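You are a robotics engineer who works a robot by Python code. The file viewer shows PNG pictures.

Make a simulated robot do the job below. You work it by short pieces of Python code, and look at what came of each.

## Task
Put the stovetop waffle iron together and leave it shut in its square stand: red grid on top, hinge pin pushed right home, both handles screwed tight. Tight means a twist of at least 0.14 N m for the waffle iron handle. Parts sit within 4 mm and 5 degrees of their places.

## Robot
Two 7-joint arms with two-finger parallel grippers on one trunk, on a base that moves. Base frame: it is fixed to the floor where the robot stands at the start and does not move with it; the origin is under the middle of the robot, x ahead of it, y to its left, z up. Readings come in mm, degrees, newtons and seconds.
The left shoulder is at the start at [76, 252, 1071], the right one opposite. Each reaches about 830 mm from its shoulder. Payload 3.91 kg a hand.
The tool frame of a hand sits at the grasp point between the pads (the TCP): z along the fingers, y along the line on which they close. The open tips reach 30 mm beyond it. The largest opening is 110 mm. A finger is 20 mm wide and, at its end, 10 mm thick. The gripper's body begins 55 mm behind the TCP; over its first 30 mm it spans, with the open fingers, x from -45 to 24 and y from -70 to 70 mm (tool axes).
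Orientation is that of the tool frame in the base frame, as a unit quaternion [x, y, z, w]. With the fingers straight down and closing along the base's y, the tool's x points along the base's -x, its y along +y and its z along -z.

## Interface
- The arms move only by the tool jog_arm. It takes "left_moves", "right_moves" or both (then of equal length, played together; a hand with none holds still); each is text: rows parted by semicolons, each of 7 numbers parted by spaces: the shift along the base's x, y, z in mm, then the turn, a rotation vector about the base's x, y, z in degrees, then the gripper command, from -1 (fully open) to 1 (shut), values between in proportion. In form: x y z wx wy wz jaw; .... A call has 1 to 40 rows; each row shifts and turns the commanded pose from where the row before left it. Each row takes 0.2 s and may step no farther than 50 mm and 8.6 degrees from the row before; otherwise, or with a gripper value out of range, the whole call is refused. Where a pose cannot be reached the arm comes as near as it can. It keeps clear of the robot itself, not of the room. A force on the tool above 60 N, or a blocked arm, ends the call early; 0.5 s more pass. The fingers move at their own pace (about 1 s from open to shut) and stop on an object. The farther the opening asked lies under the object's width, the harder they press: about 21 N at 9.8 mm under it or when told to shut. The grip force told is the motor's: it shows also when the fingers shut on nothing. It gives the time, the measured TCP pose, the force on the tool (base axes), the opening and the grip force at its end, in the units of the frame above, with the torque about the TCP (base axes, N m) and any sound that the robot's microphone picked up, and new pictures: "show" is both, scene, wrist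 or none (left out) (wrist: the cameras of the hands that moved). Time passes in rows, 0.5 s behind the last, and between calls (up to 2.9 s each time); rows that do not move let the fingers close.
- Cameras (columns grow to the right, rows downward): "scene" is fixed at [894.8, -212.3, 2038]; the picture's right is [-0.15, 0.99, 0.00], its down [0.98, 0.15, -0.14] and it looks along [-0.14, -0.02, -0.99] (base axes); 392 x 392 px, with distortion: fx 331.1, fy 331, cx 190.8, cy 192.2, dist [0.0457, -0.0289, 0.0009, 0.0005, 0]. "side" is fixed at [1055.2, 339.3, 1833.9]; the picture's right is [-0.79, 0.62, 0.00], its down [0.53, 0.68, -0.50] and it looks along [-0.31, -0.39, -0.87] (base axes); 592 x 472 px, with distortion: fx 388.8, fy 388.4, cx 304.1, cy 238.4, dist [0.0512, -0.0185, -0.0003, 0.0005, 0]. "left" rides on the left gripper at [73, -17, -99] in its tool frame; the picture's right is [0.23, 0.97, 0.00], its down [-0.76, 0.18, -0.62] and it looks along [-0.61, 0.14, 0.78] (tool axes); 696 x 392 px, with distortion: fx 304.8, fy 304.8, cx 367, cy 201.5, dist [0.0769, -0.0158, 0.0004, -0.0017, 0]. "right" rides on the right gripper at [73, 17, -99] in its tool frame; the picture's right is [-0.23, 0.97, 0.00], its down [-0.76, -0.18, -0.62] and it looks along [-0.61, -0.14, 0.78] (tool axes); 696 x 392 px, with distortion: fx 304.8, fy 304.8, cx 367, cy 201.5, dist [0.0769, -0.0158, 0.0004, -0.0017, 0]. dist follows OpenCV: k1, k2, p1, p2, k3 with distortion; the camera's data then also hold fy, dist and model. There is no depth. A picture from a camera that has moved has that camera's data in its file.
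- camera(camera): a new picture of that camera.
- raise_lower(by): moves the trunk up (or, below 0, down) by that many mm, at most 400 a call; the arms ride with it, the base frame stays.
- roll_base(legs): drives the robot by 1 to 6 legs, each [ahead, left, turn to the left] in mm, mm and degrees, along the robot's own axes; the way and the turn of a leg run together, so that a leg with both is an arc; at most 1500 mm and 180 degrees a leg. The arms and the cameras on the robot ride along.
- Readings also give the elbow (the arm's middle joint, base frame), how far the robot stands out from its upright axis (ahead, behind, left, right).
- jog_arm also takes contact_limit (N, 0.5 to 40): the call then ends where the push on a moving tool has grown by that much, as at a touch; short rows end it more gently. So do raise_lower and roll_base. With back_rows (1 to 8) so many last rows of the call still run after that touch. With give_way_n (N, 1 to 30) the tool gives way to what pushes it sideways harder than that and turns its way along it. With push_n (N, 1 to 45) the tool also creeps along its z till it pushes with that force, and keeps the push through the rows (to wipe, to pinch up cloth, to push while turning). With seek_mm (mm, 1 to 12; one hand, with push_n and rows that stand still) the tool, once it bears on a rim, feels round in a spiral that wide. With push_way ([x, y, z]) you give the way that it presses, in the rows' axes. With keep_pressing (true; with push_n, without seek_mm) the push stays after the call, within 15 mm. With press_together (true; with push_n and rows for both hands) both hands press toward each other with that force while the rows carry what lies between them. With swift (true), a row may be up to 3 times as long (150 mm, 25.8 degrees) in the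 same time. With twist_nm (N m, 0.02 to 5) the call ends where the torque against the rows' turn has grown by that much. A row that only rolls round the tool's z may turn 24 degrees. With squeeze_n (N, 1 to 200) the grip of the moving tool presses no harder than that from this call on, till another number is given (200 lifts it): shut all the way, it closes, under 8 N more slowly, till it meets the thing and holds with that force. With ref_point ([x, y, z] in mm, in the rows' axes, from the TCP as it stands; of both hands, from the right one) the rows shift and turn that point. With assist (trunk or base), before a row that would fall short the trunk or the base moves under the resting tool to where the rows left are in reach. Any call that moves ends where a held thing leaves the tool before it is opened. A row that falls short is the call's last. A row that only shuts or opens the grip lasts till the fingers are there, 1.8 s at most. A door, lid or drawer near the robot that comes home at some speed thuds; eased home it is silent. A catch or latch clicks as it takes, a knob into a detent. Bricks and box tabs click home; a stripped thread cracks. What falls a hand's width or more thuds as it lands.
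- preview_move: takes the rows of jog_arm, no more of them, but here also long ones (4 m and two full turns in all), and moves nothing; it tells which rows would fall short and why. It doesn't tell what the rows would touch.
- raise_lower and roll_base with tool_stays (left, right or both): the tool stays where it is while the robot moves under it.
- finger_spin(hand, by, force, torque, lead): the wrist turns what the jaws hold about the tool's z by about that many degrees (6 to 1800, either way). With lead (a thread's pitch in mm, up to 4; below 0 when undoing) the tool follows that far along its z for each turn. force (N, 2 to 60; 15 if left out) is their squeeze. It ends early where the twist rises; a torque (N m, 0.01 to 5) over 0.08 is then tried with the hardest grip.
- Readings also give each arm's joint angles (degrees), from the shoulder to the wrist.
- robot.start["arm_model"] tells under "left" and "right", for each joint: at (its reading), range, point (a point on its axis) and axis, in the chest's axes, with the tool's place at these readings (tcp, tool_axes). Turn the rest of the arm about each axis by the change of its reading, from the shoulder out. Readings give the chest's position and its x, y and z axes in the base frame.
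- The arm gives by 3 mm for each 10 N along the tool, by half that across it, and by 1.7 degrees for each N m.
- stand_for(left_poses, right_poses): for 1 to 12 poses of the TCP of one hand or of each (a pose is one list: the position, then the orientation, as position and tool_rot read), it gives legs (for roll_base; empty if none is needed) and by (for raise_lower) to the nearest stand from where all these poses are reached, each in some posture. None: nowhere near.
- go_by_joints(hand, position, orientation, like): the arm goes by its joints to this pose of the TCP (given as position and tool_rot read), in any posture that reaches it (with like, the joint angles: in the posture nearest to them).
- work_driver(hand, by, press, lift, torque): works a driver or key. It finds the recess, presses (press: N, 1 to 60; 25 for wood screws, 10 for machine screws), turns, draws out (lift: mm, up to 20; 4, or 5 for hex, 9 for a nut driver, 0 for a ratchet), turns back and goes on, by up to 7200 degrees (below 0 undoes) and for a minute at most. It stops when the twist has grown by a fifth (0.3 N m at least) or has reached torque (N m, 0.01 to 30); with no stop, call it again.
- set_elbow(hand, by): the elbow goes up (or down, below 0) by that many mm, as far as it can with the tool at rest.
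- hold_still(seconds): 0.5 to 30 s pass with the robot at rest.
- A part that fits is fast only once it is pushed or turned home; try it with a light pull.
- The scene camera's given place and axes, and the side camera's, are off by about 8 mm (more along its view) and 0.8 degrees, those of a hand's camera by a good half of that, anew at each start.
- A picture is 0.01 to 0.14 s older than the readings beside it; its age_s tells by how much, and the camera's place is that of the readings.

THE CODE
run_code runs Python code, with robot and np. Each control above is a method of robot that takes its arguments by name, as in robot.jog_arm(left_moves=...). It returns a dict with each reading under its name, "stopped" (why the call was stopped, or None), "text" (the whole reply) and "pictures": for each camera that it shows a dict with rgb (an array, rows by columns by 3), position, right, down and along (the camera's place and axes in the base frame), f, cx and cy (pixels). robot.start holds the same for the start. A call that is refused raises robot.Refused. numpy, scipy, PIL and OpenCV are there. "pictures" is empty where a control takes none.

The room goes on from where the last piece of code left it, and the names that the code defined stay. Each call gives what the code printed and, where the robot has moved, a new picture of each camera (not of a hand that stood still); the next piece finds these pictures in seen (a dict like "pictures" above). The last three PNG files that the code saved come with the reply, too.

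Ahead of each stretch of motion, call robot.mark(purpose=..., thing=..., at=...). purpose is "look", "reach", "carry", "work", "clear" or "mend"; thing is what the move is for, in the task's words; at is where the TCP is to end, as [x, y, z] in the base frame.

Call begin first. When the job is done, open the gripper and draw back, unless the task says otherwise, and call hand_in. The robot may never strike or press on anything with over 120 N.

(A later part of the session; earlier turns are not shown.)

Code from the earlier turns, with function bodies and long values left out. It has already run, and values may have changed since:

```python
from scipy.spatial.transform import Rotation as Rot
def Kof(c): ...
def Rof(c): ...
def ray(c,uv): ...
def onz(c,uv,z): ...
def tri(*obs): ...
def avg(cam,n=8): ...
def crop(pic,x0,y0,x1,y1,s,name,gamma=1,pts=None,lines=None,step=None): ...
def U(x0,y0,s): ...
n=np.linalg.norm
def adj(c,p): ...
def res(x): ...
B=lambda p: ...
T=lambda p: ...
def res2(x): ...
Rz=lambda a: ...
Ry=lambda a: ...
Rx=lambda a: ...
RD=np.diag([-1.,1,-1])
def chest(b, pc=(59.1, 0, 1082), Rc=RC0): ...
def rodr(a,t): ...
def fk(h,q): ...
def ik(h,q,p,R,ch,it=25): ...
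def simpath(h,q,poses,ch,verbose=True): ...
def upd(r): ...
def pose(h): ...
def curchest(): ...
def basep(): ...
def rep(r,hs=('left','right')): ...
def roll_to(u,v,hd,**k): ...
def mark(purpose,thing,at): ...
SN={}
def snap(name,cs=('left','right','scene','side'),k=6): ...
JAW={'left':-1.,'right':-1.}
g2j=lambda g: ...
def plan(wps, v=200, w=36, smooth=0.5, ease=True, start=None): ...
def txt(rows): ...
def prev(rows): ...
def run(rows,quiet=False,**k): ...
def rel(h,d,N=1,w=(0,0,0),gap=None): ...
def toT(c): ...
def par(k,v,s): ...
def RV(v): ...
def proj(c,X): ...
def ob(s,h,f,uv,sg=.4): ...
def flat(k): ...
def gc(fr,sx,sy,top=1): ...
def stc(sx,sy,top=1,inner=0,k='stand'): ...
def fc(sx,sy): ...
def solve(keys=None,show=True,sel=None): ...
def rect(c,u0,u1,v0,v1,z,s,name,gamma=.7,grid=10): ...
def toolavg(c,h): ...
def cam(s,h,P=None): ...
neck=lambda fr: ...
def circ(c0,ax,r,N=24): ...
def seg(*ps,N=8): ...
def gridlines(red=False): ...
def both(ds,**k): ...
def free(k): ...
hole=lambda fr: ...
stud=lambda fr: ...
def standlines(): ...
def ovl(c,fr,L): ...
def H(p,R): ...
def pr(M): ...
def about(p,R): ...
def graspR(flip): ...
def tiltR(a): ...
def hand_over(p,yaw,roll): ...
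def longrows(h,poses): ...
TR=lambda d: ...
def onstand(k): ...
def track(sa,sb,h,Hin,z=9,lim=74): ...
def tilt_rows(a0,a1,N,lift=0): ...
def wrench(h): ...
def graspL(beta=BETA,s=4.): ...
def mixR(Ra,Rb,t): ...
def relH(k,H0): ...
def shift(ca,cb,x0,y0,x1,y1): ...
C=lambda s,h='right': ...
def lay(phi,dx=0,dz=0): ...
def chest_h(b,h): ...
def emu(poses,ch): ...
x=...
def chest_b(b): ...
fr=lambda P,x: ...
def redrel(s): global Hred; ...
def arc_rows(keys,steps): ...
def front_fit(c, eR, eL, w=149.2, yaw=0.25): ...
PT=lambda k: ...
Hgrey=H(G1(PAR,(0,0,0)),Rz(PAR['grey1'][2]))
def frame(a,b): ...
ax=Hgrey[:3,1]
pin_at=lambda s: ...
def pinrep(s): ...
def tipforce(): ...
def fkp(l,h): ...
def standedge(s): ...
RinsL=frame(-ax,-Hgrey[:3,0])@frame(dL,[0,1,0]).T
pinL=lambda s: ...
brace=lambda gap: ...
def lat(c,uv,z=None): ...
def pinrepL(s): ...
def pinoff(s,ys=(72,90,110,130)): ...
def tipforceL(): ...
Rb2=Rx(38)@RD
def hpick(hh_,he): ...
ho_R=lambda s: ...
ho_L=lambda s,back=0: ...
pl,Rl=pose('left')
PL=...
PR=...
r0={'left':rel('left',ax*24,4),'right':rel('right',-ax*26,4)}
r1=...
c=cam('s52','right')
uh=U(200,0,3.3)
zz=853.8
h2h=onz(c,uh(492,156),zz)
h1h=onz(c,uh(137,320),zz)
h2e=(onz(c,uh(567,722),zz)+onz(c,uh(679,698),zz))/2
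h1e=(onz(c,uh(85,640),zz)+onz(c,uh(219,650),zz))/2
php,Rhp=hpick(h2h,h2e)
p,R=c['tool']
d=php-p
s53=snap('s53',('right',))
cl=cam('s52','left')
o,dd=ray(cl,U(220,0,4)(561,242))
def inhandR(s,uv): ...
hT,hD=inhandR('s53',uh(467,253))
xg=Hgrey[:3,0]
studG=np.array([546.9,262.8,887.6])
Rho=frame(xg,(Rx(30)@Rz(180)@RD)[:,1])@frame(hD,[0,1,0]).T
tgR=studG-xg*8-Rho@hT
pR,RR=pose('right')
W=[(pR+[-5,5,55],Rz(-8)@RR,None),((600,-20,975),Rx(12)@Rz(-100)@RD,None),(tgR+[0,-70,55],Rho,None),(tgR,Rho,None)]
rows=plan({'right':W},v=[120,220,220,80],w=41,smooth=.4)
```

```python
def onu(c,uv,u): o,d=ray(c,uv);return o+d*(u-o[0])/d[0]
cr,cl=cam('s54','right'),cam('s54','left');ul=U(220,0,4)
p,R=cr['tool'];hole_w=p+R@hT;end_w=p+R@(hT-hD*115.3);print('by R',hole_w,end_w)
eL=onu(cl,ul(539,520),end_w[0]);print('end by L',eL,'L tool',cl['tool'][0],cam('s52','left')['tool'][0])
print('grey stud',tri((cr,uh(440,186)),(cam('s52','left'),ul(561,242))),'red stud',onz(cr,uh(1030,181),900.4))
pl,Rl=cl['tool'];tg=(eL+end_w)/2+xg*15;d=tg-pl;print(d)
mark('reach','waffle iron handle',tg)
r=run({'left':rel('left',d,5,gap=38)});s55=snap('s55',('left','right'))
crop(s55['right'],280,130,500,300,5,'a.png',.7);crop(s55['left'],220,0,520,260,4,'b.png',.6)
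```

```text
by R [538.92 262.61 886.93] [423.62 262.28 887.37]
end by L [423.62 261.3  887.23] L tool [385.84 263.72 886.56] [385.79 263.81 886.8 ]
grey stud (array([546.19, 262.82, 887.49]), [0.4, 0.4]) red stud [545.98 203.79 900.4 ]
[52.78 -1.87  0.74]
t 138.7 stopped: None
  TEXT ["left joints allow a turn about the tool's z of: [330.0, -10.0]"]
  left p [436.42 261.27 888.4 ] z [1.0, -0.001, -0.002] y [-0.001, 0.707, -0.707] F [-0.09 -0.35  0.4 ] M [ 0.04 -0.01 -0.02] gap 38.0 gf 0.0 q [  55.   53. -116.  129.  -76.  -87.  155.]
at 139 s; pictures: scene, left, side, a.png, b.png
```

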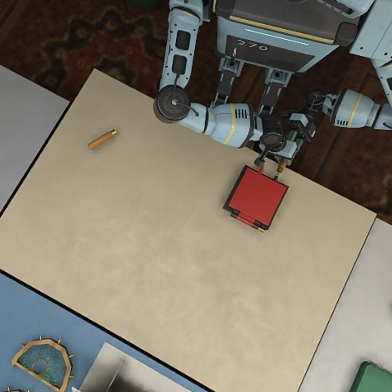

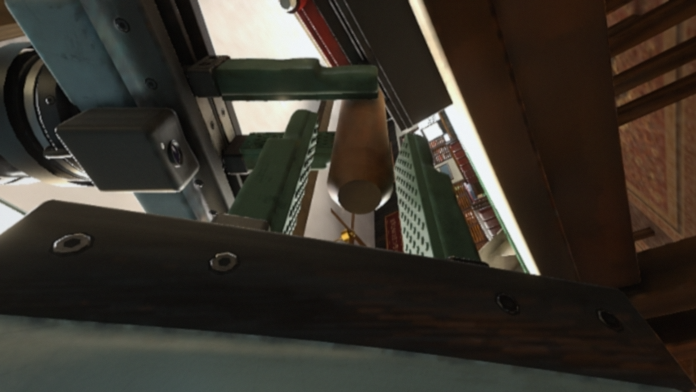

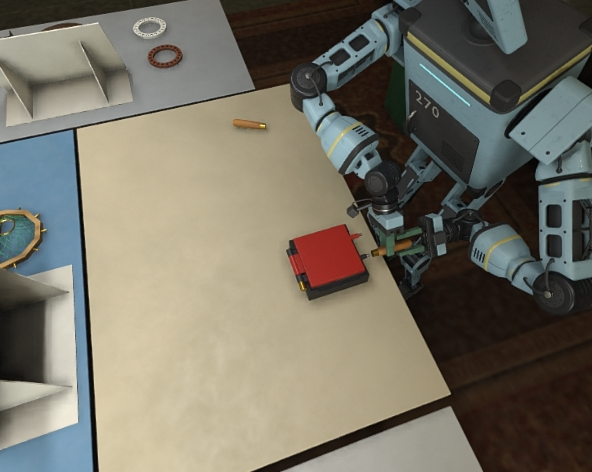

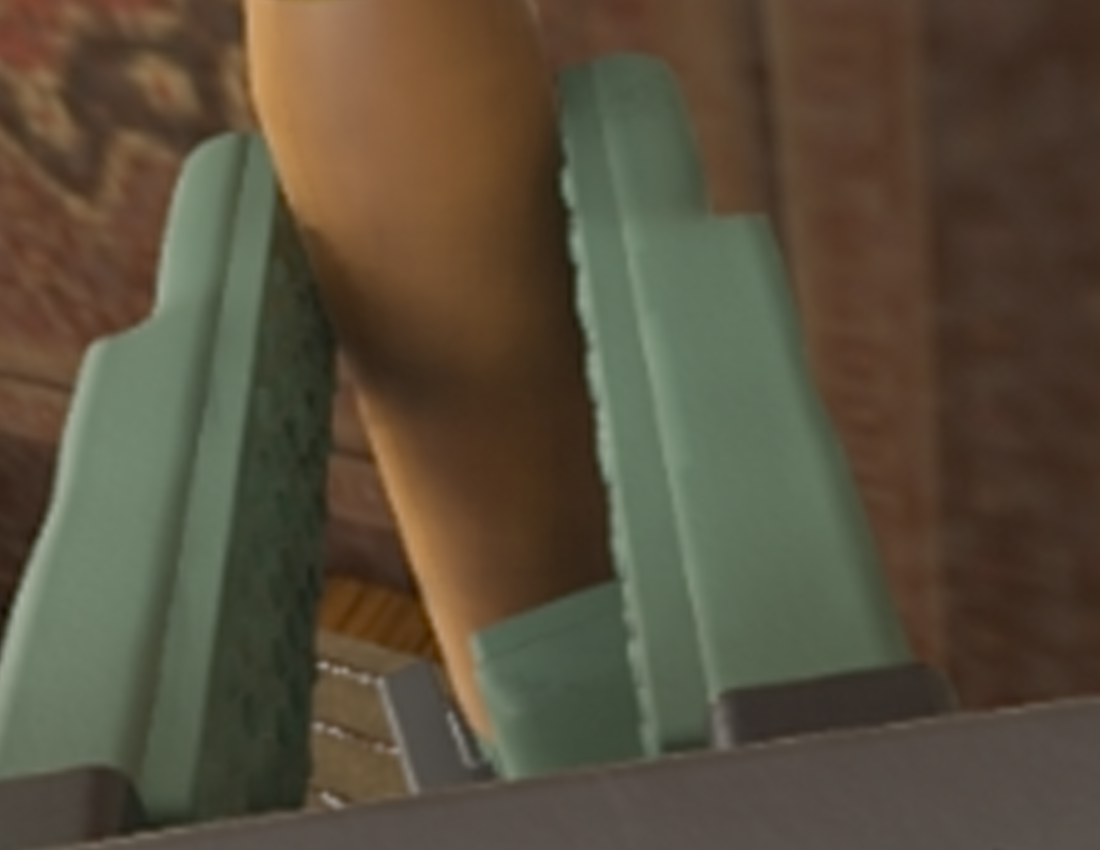

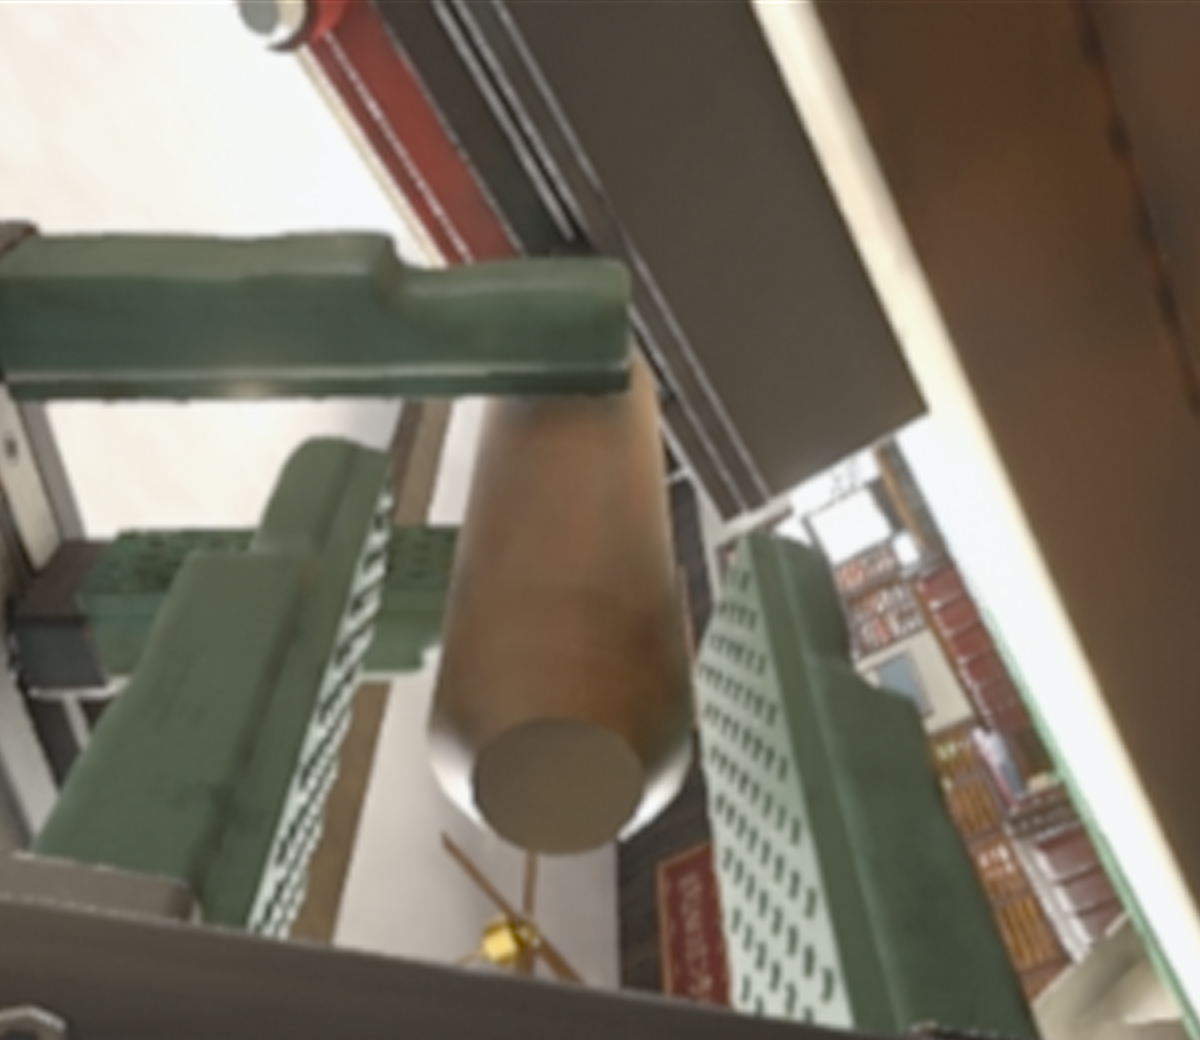

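```python
c5=cam('s55','left');p,R=c5['tool'];e5=onu(c5,ul(557,787),end_w[0]);off=R.T@(e5-p);print(off,tri((cl,ul(539,520)),(c5,ul(557,787))),p)
cr5=cam('s55','right');uu=U(280,130,5);print('L finger corner in R',proj(cr5,p+R@np.array([-9.1,-20,29.7])),uu(470,636))
d=R@np.array([off[0]*.6,off[1],0])
r=run({'left':rel('left',d,1)+rel('left',(0,0,0),1,gap=0)});rep(r,['right']);s56=snap('s56',('left','right'))
crop(s56['right'],280,0,420,130,8,'a.png',.7)
```

```text
[  1.02   1.01 -12.99] (array([426.19, 262.32, 887.92]), [0.1, 0.1]) [436.61 260.69 888.16]
L finger corner in R [[377.27 255.44]] (374.0, 257.2)
t 139.8 stopped: None
  TEXT ["left joints allow a turn about the tool's z of: [330.0, -10.0]"]
  left p [435.56 261.6  887.3 ] z [1.0, -0.0, -0.001] y [-0.001, 0.705, -0.709] F [0.78 0.81 1.  ] M [-0.02  0.   -0.01] gap 24.2 gf 20.9 q [  55.   53. -116.  129.  -76.  -87.  156.]
t 139.8 stopped: None
  TEXT ["left joints allow a turn about the tool's z of: [330.0, -10.0]"]
  right p [494.78 250.74 905.7 ] z [-0.005, 0.504, -0.863] y [0.002, -0.863, -0.504] F [-0.53 -0.29 -0.5 ] M [ 0.03 -0.01 -0.03] gap 24.0 gf 20.8 q [  98.    2. -105.  100. -119.   50.  122.]
at 140 s; pictures: scene, left, side, a.png
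```

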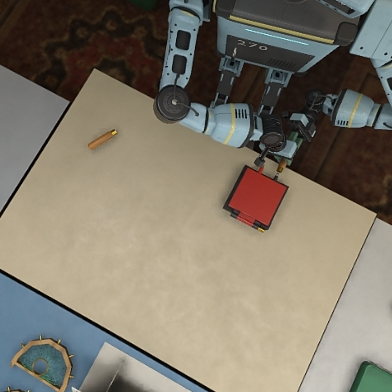

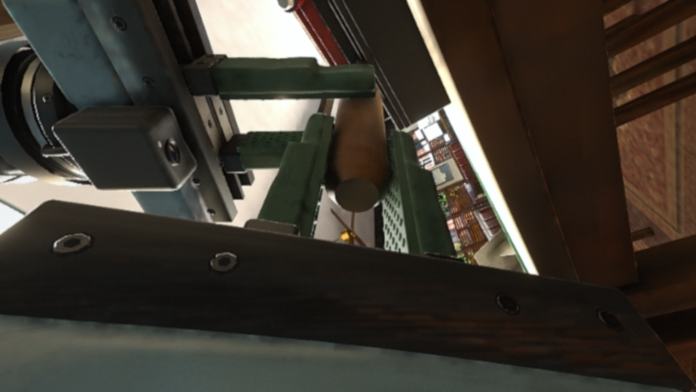

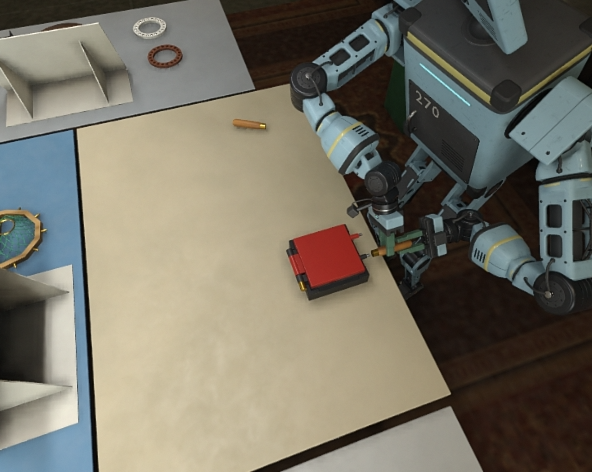

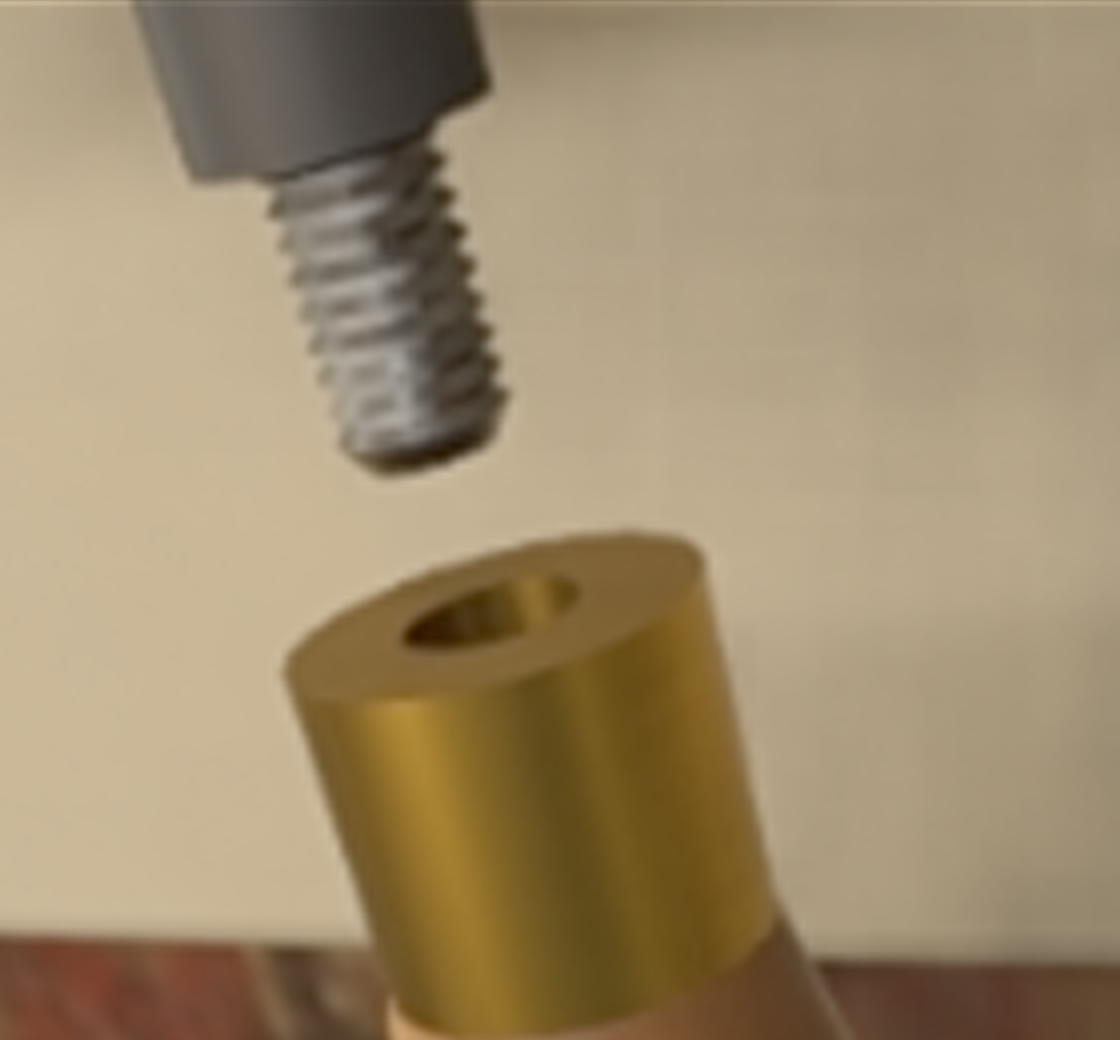

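```python
import inspect
print(pose('left')); print(pose('right')); print(JAW)
snap('c0',['left','right','scene','side'],1)
from PIL import Image
Image.fromarray(SN['c0']['right']['rgb']).resize((1392,784)).save('a.png')
Image.fromarray(SN['c0']['left']['rgb']).resize((1392,784)).save('b.png')
Image.fromarray(SN['c0']['side']['rgb']).resize((1184,944)).save('c.png')
```

```text
(array([435.56, 261.6 , 887.3 ]), array([[-0.  , -0.  ,  1.  ],
       [-0.71,  0.71, -0.  ],
       [-0.71, -0.71, -0.  ]]))
(array([494.78, 250.74, 905.7 ]), array([[ 1.  ,  0.  , -0.01],
       [ 0.  , -0.86,  0.5 ],
       [-0.  , -0.5 , -0.86]]))
{'left': np.float64(1.0), 'right': np.float64(1.0)}
at 140 s; pictures: a.png, b.png, c.png
```

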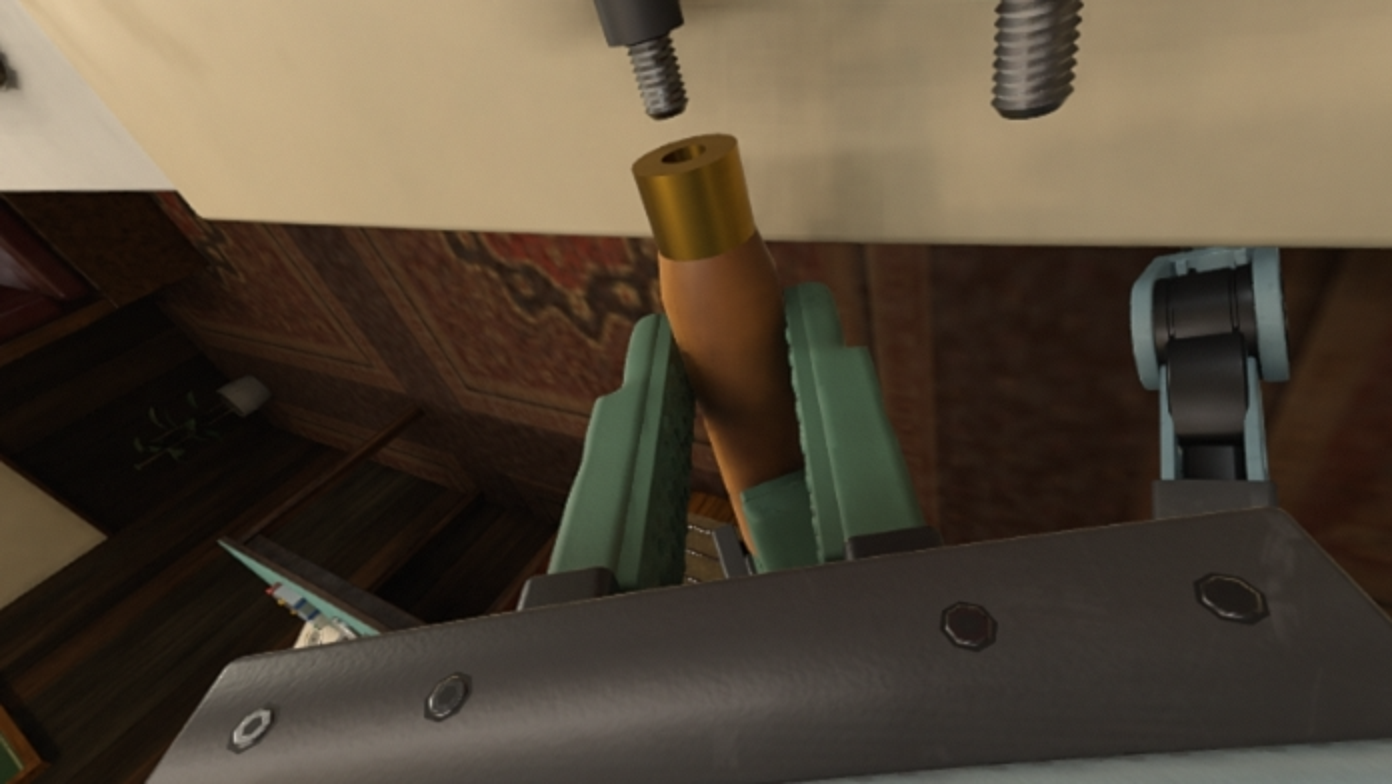

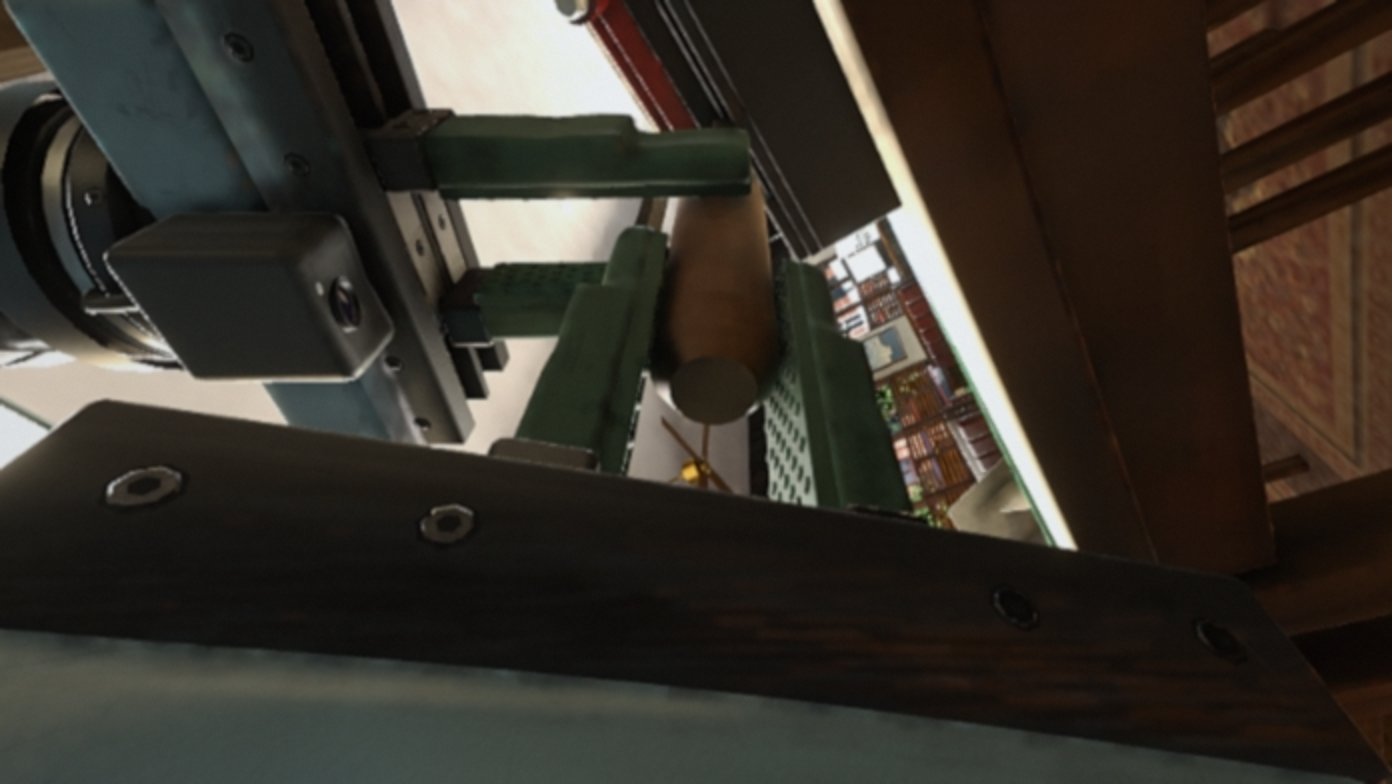

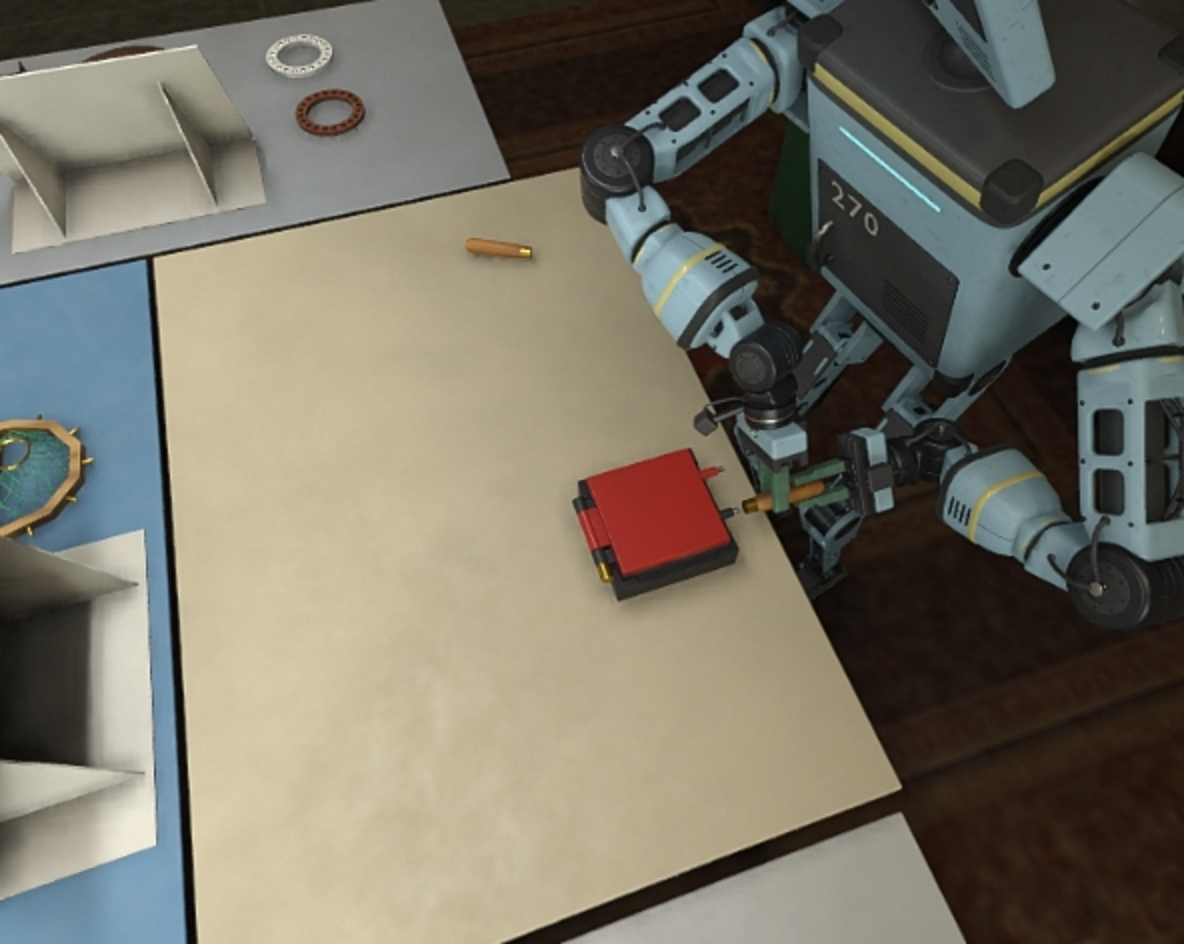

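```python
snap('c0',['left','right'],4)
print(wrench('left'),wrench('right'))
p,R=pose('right')
mark('clear','waffle iron handle',np.array([512,195,965.]))
rows=rel('right',[0,0,0],1,gap=38)
print(rows)
r=run(rows)
snap('c1',['left','right'],4)
ca,cb=cam('c0','right'),cam('c1','right')
print('ferrule',shift(ca,cb,312,62,380,130),'stud',shift(ca,cb,295,2,350,60))
crop(cb,260,0,440,140,6,'a.png')
crop(cam('c1','left'),260,0,460,220,4,'b.png',0.6)
```

```text
tool-axes F [-1.28 -0.14  0.77] M at pad [ 0.    0.03 -0.02]
  tool-axes F [-0.53  0.51  0.29] M at pad [0.04 0.03 0.02]
None None
[array([0.  , 0.  , 0.  , 0.  , 0.  , 0.  , 0.31])]
Traceback (most recent call last):
  File "code85", line 7, in <module>
    r=run(rows)
  File "code12", line 33, in run
    r=upd(robot.jog_arm(**{h+'_moves':txt(x) for h,x in rows.items()},**k))
                                                        ^^^^^^^^^^
AttributeError: 'list' object has no attribute 'items'
at 140 s; pictures: none, as the robot has not moved
```

```python
r=run({'right':rows})
snap('c1',['left','right'],4)
ca,cb=cam('c0','right'),cam('c1','right')
print('ferrule',shift(ca,cb,312,62,380,130),'stud',shift(ca,cb,295,2,350,60))
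crop(cb,260,0,440,140,6,'a.png')
crop(cam('c1','left'),260,0,460,220,4,'b.png',0.6)
```

```text
t 140.4 stopped: None
  TEXT ["right joints allow a turn about the tool's z of: [90.0, -140.0]"]
  right p [494.78 250.74 905.7 ] z [-0.005, 0.504, -0.863] y [0.002, -0.863, -0.504] F [ 0.6  -0.21  0.1 ] M [ 0.02 -0.02 -0.01] gap 37.6 gf 0.1 q [  98.    2. -105.  100. -119.   50.  122.]
ferrule [ 0.35 -0.44] stud [ 0.14 -0.21]
at 140 s; pictures: scene, right, side, a.png, b.png
```

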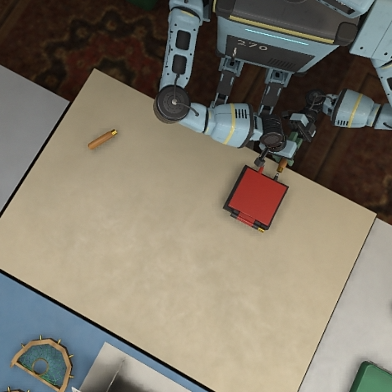

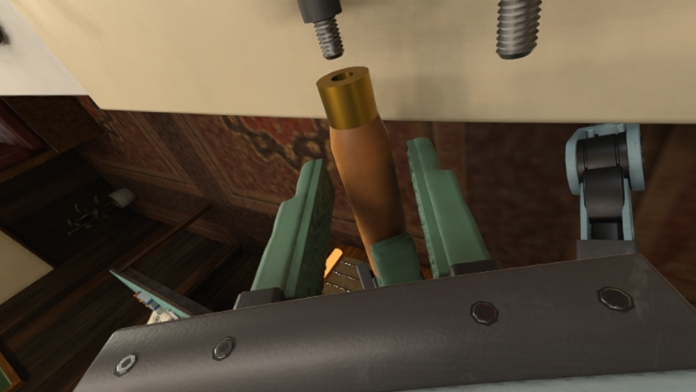

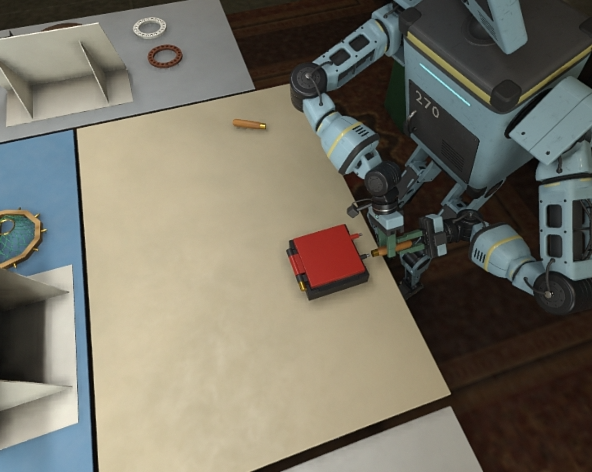

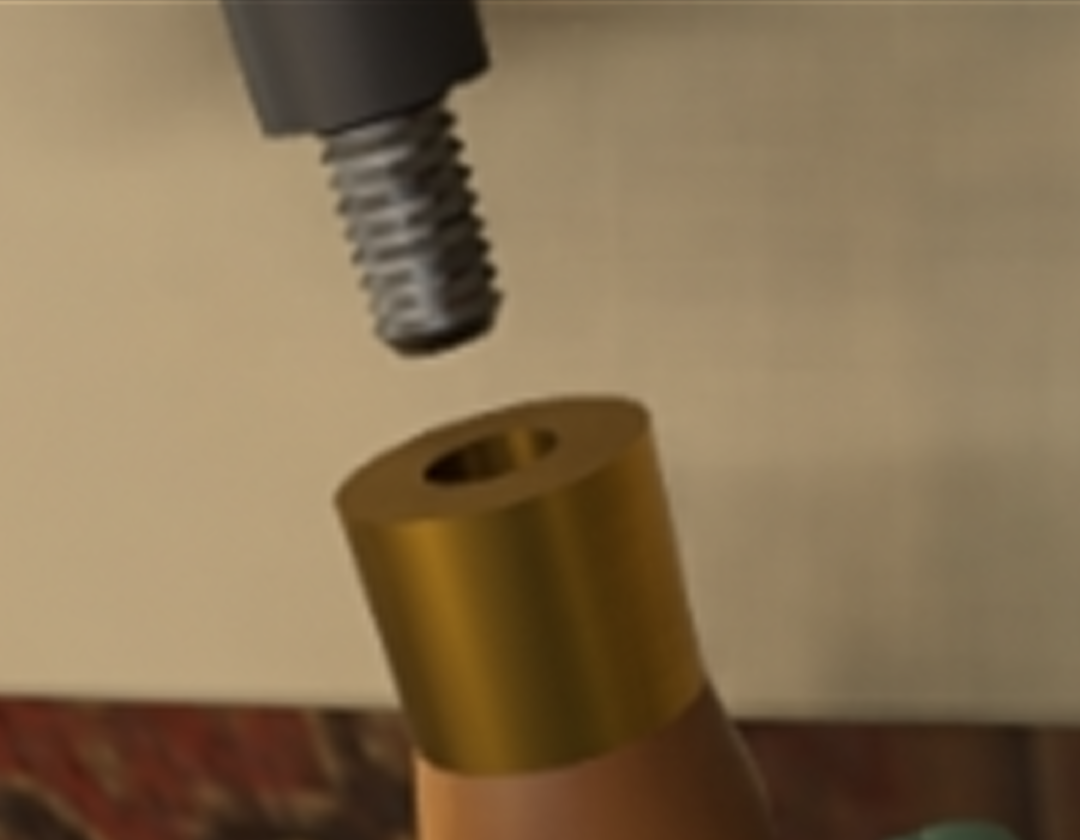

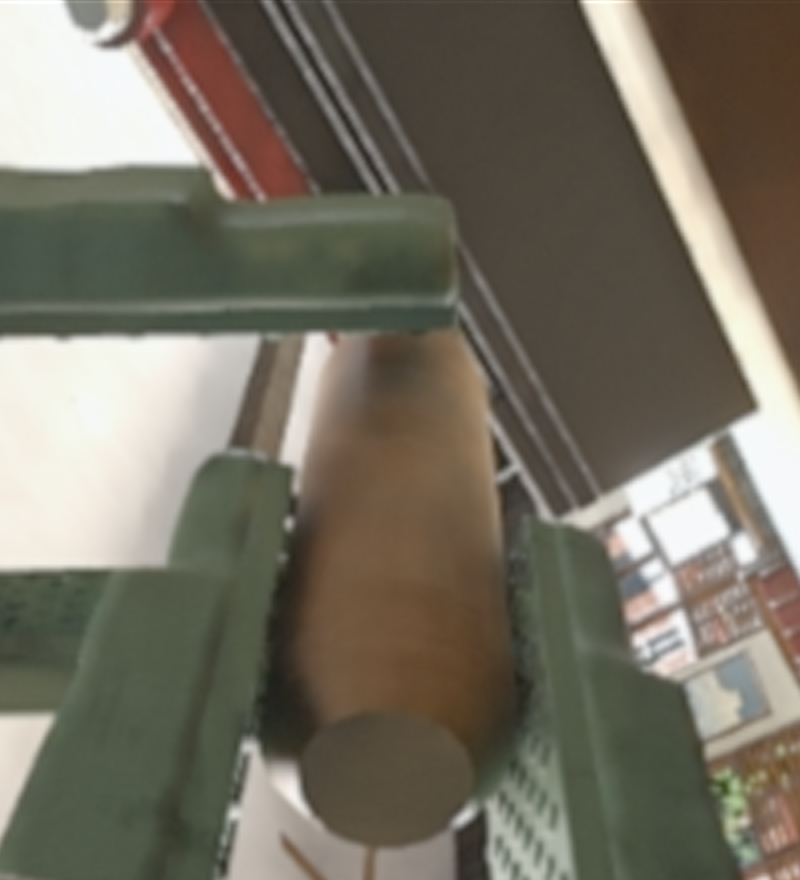

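```python
p,R=pose('right')
rows=plan({'right':[(p-R[:,2]*32,R,38),(np.array([512,190,962.]),R,44)]},v=120)
print(prev(rows))
r=run(rows)
snap('c2',['left','right'],6)
cr=cam('c2','right'); cl=cam('c2','left')
print(proj(cr,studG),proj(cl,studG))
x,y=proj(cr,studG).astype(int)
crop(cr,x-60,max(0,y-50),x+60,y+70,8,'a.png')
x,y=proj(cl,studG).astype(int)
crop(cl,x-70,max(0,y-60),x+70,y+70,7,'b.png',0.55)
```

```text
every row is in reach
t 142.2 stopped: None
  TEXT ["right joints allow a turn about the tool's z of: [100.0, -230.0]"]
  right p [511.8 191.  962.3] z [-0.003, 0.507, -0.862] y [0.0, -0.862, -0.507] F [-0.09 -0.03  0.4 ] M [ 0.01 -0.03 -0.04] gap 44.6 gf 0.1 q [ 105.   13. -102.  114. -113.   53.  122.]
[[314.04  59.6 ]] [[361.04  84.7 ]]
Traceback (most recent call last):
  File "code87", line 8, in <module>
    x,y=proj(cr,studG).astype(int)
    ^^^
ValueError: not enough values to unpack (expected 2, got 1)
at 142 s; pictures: scene, right, side
```

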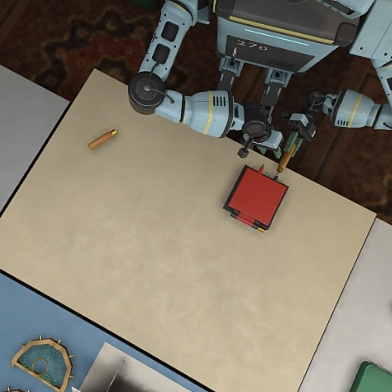

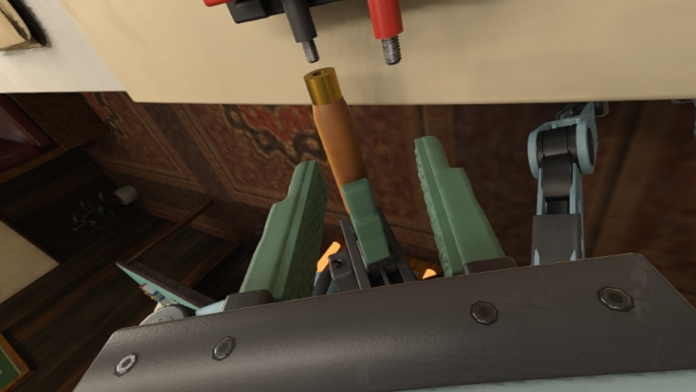

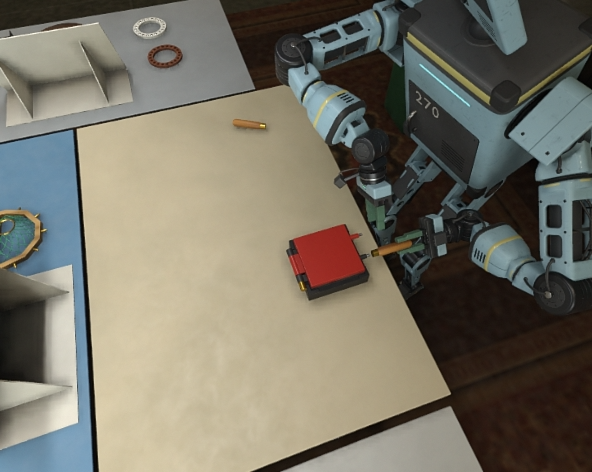

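```python
x,y=proj(cr,studG)[0].astype(int)
crop(cr,x-60,max(0,y-55),x+60,y+70,8,'a.png')
x,y=proj(cl,studG)[0].astype(int)
print(x,y)
crop(cl,x-70,max(0,y-60),x+70,y+70,7,'b.png',0.5)
print(xg)
```

```text
361 84
[1. 0. 0.]
at 142 s; pictures: a.png, b.png
```

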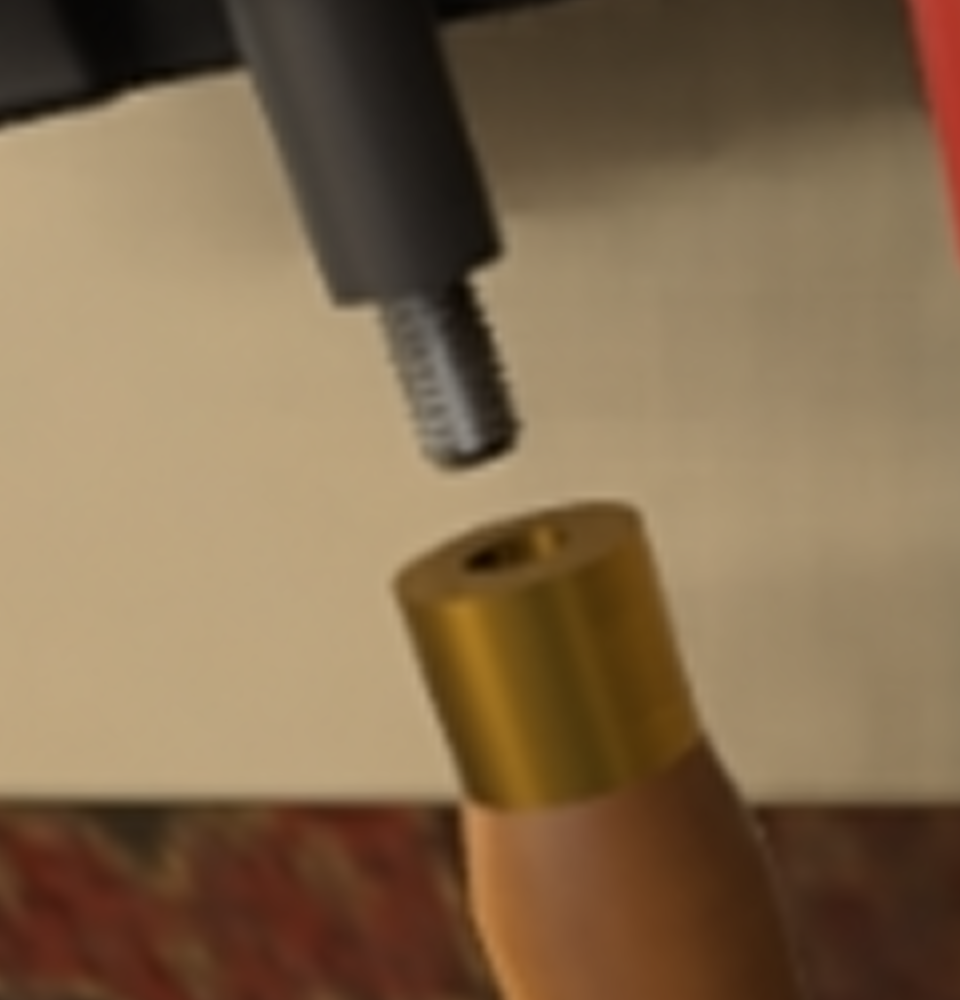

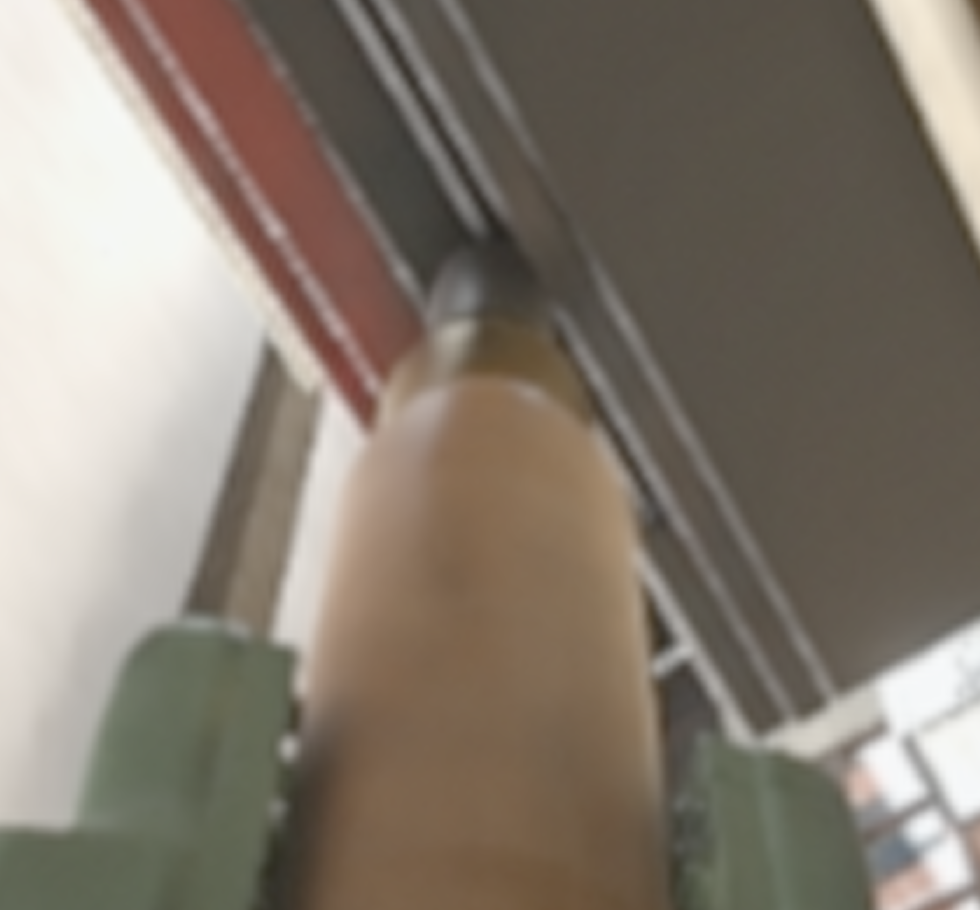

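```python
mark('carry','waffle iron handle',np.array([446,262.4,888.]))
rows={'left':rel('left',[4,0.8,0.7],1)+rel('left',[10,0,0],10)}
r=run(rows,contact_limit=3)
print(r['text'][:600])
snap('c3',['left','right'],4)
cr=cam('c3','right'); cl=cam('c3','left')
crop(cr,254,4,374,129,8,'a.png')
print(cl['tool'])
wrench('left')
```

```text
t 145.2 stopped: stopped in row 11 (left hand): the force on the tool changed by as much as was asked; the commanded pose now lies on the row's line, as far along as the tool got
  TEXT ["left joints allow a turn about the tool's z of: [330.0, -10.0]", "stopped in row 11 (left hand): the force on the tool changed by as much as was asked; the commanded pose now lies on the row's line, as far along as the tool got"]
  left p [450.36 263.55 887.6 ] z [1.0, -0.002, -0.001] y [0.0, 0.706, -0.708] F [-0.63 -0.33  0.9 ] M [0.03 0.01 0.09] gap 24.2 gf 21.4 q [  56.   53. -115.  128.  -74.  -86.  156.]
clock: 145.2
left_position: [512.5, 98.1, 887.6]
left_tool_rot: [-0.156, 0.69, -0.378, 0.597]
left_ft_force: [-0.7, -0.1, 0.9]
left_torque: [0.03, 0.0, 0.09]
left_finger_gap: 24.2
left_grasp_force: 21.4
left_joint angles: [55.5, 53.0, -114.7, 128.4, -73.9, -85.6, 155.7]
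left_elbow: [397.4, 434.5, 1024.7]
right_position: [546.1, 9.2, 962.2]
right_tool_rot: [0.951, -0.163, 0.043, -0.259]
right_ft_force: [-0.2, -0.7, 0.6]
right_torque: [0.02, 0.0, 0.0]
right_finger_gap: 44.6
right_grasp_force: 0.0
right_joint angles: [105.2, 13.2, -101.6, 113.9, -113.4, 53.1, 121.5]
right_elbow: [516.5, -388.1, 1
(array([450.78, 262.75, 887.63]), array([[-0.  , -0.  ,  1.  ],
       [-0.71,  0.71, -0.  ],
       [-0.71, -0.71, -0.  ]]))
  tool-axes F [-0.4  -0.87 -0.63] M at pad [-0.09 -0.05  0.03]
at 145 s; pictures: scene, left, side, a.png
```

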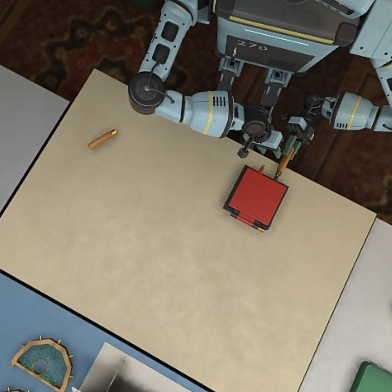

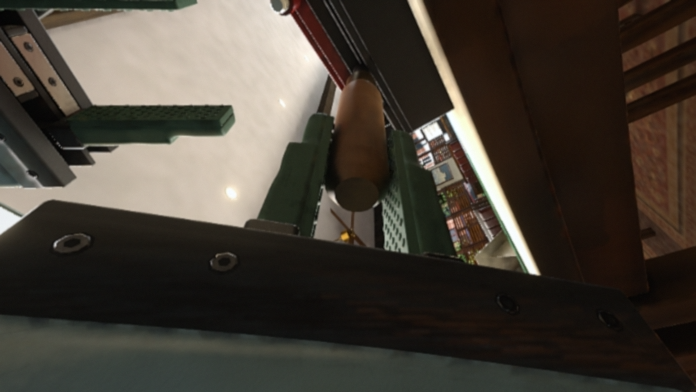

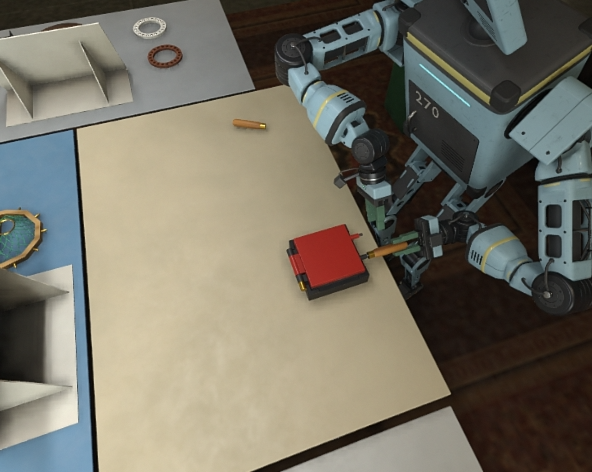

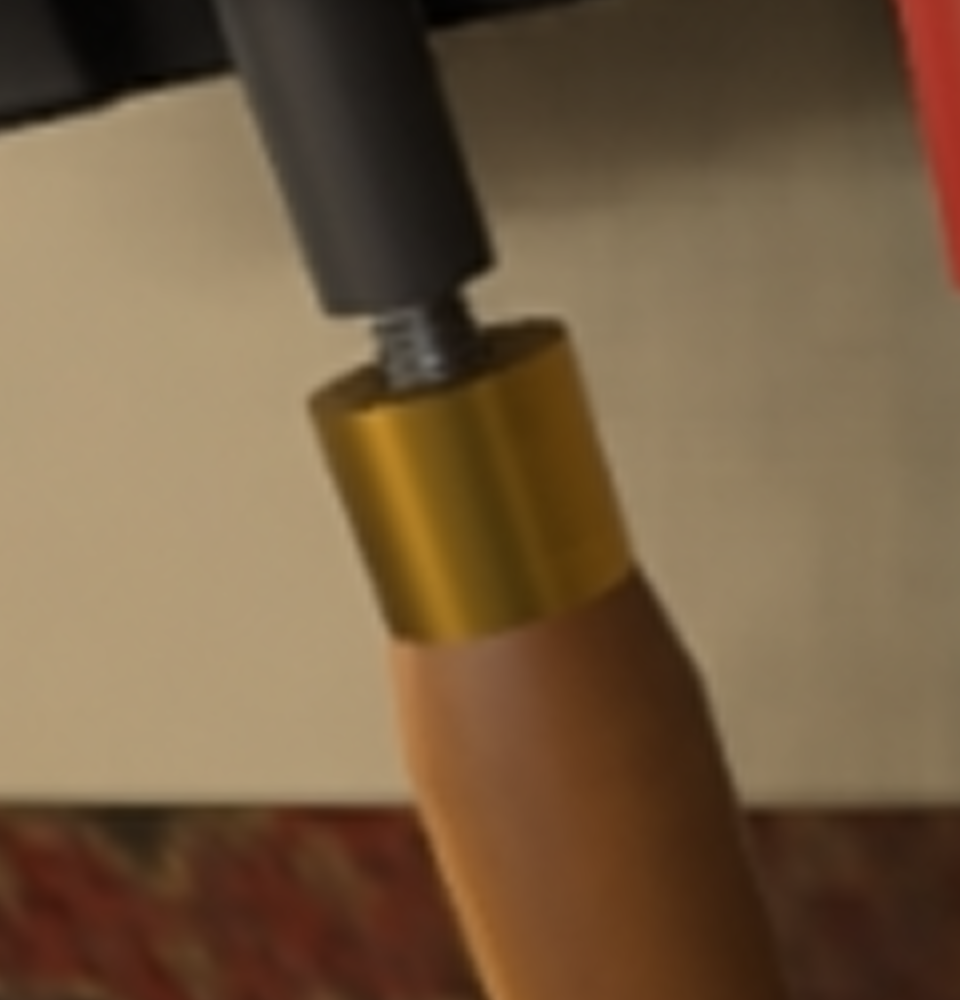

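```python
ca,cb=cam('c2','right'),cam('c3','right')
print(ca['tool'][0],cb['tool'][0])
for nm,b in dict(stand=(222,2,280,28),neckG=(284,8,322,42),neckR=(365,2,408,68),edge=(90,80,160,112),floor=(60,170,150,240)).items():
    print(nm,shift(ca,cb,*b))
crop(ca,190,0,430,130,5,'a.png');crop(cb,190,0,430,130,5,'b.png')
print(r['text'][600:])
```

```text
[511.72 190.86 962.35] [511.63 190.82 962.25]
stand [-0.18  0.59]
neckG [-1.    1.27]
neckR [-1.44  1.82]
edge [0.01 0.41]
floor [0.09 0.2 ]
180.8]
left joints allow a turn about the tool's z of: [330.0, -10.0]
trunk travel left (down, up): [-463.0, 51.0]
robot x, y, heading: [180.1, -49.4, -5.9]
stands out: [442.0, 280.0, 574.0, 363.0]
chest position: [199.0, -52.0, 1213.1]
chest axes: [[0.9438, -0.0988, -0.3155], [0.1042, 0.9946, 0.0], [0.3138, -0.0328, 0.9489]]
stopped in row 11 (left hand): the force on the tool changed by as much as was asked; the commanded pose now lies on the row's line, as far along as the tool got
at 145 s; pictures: a.png, b.png
```

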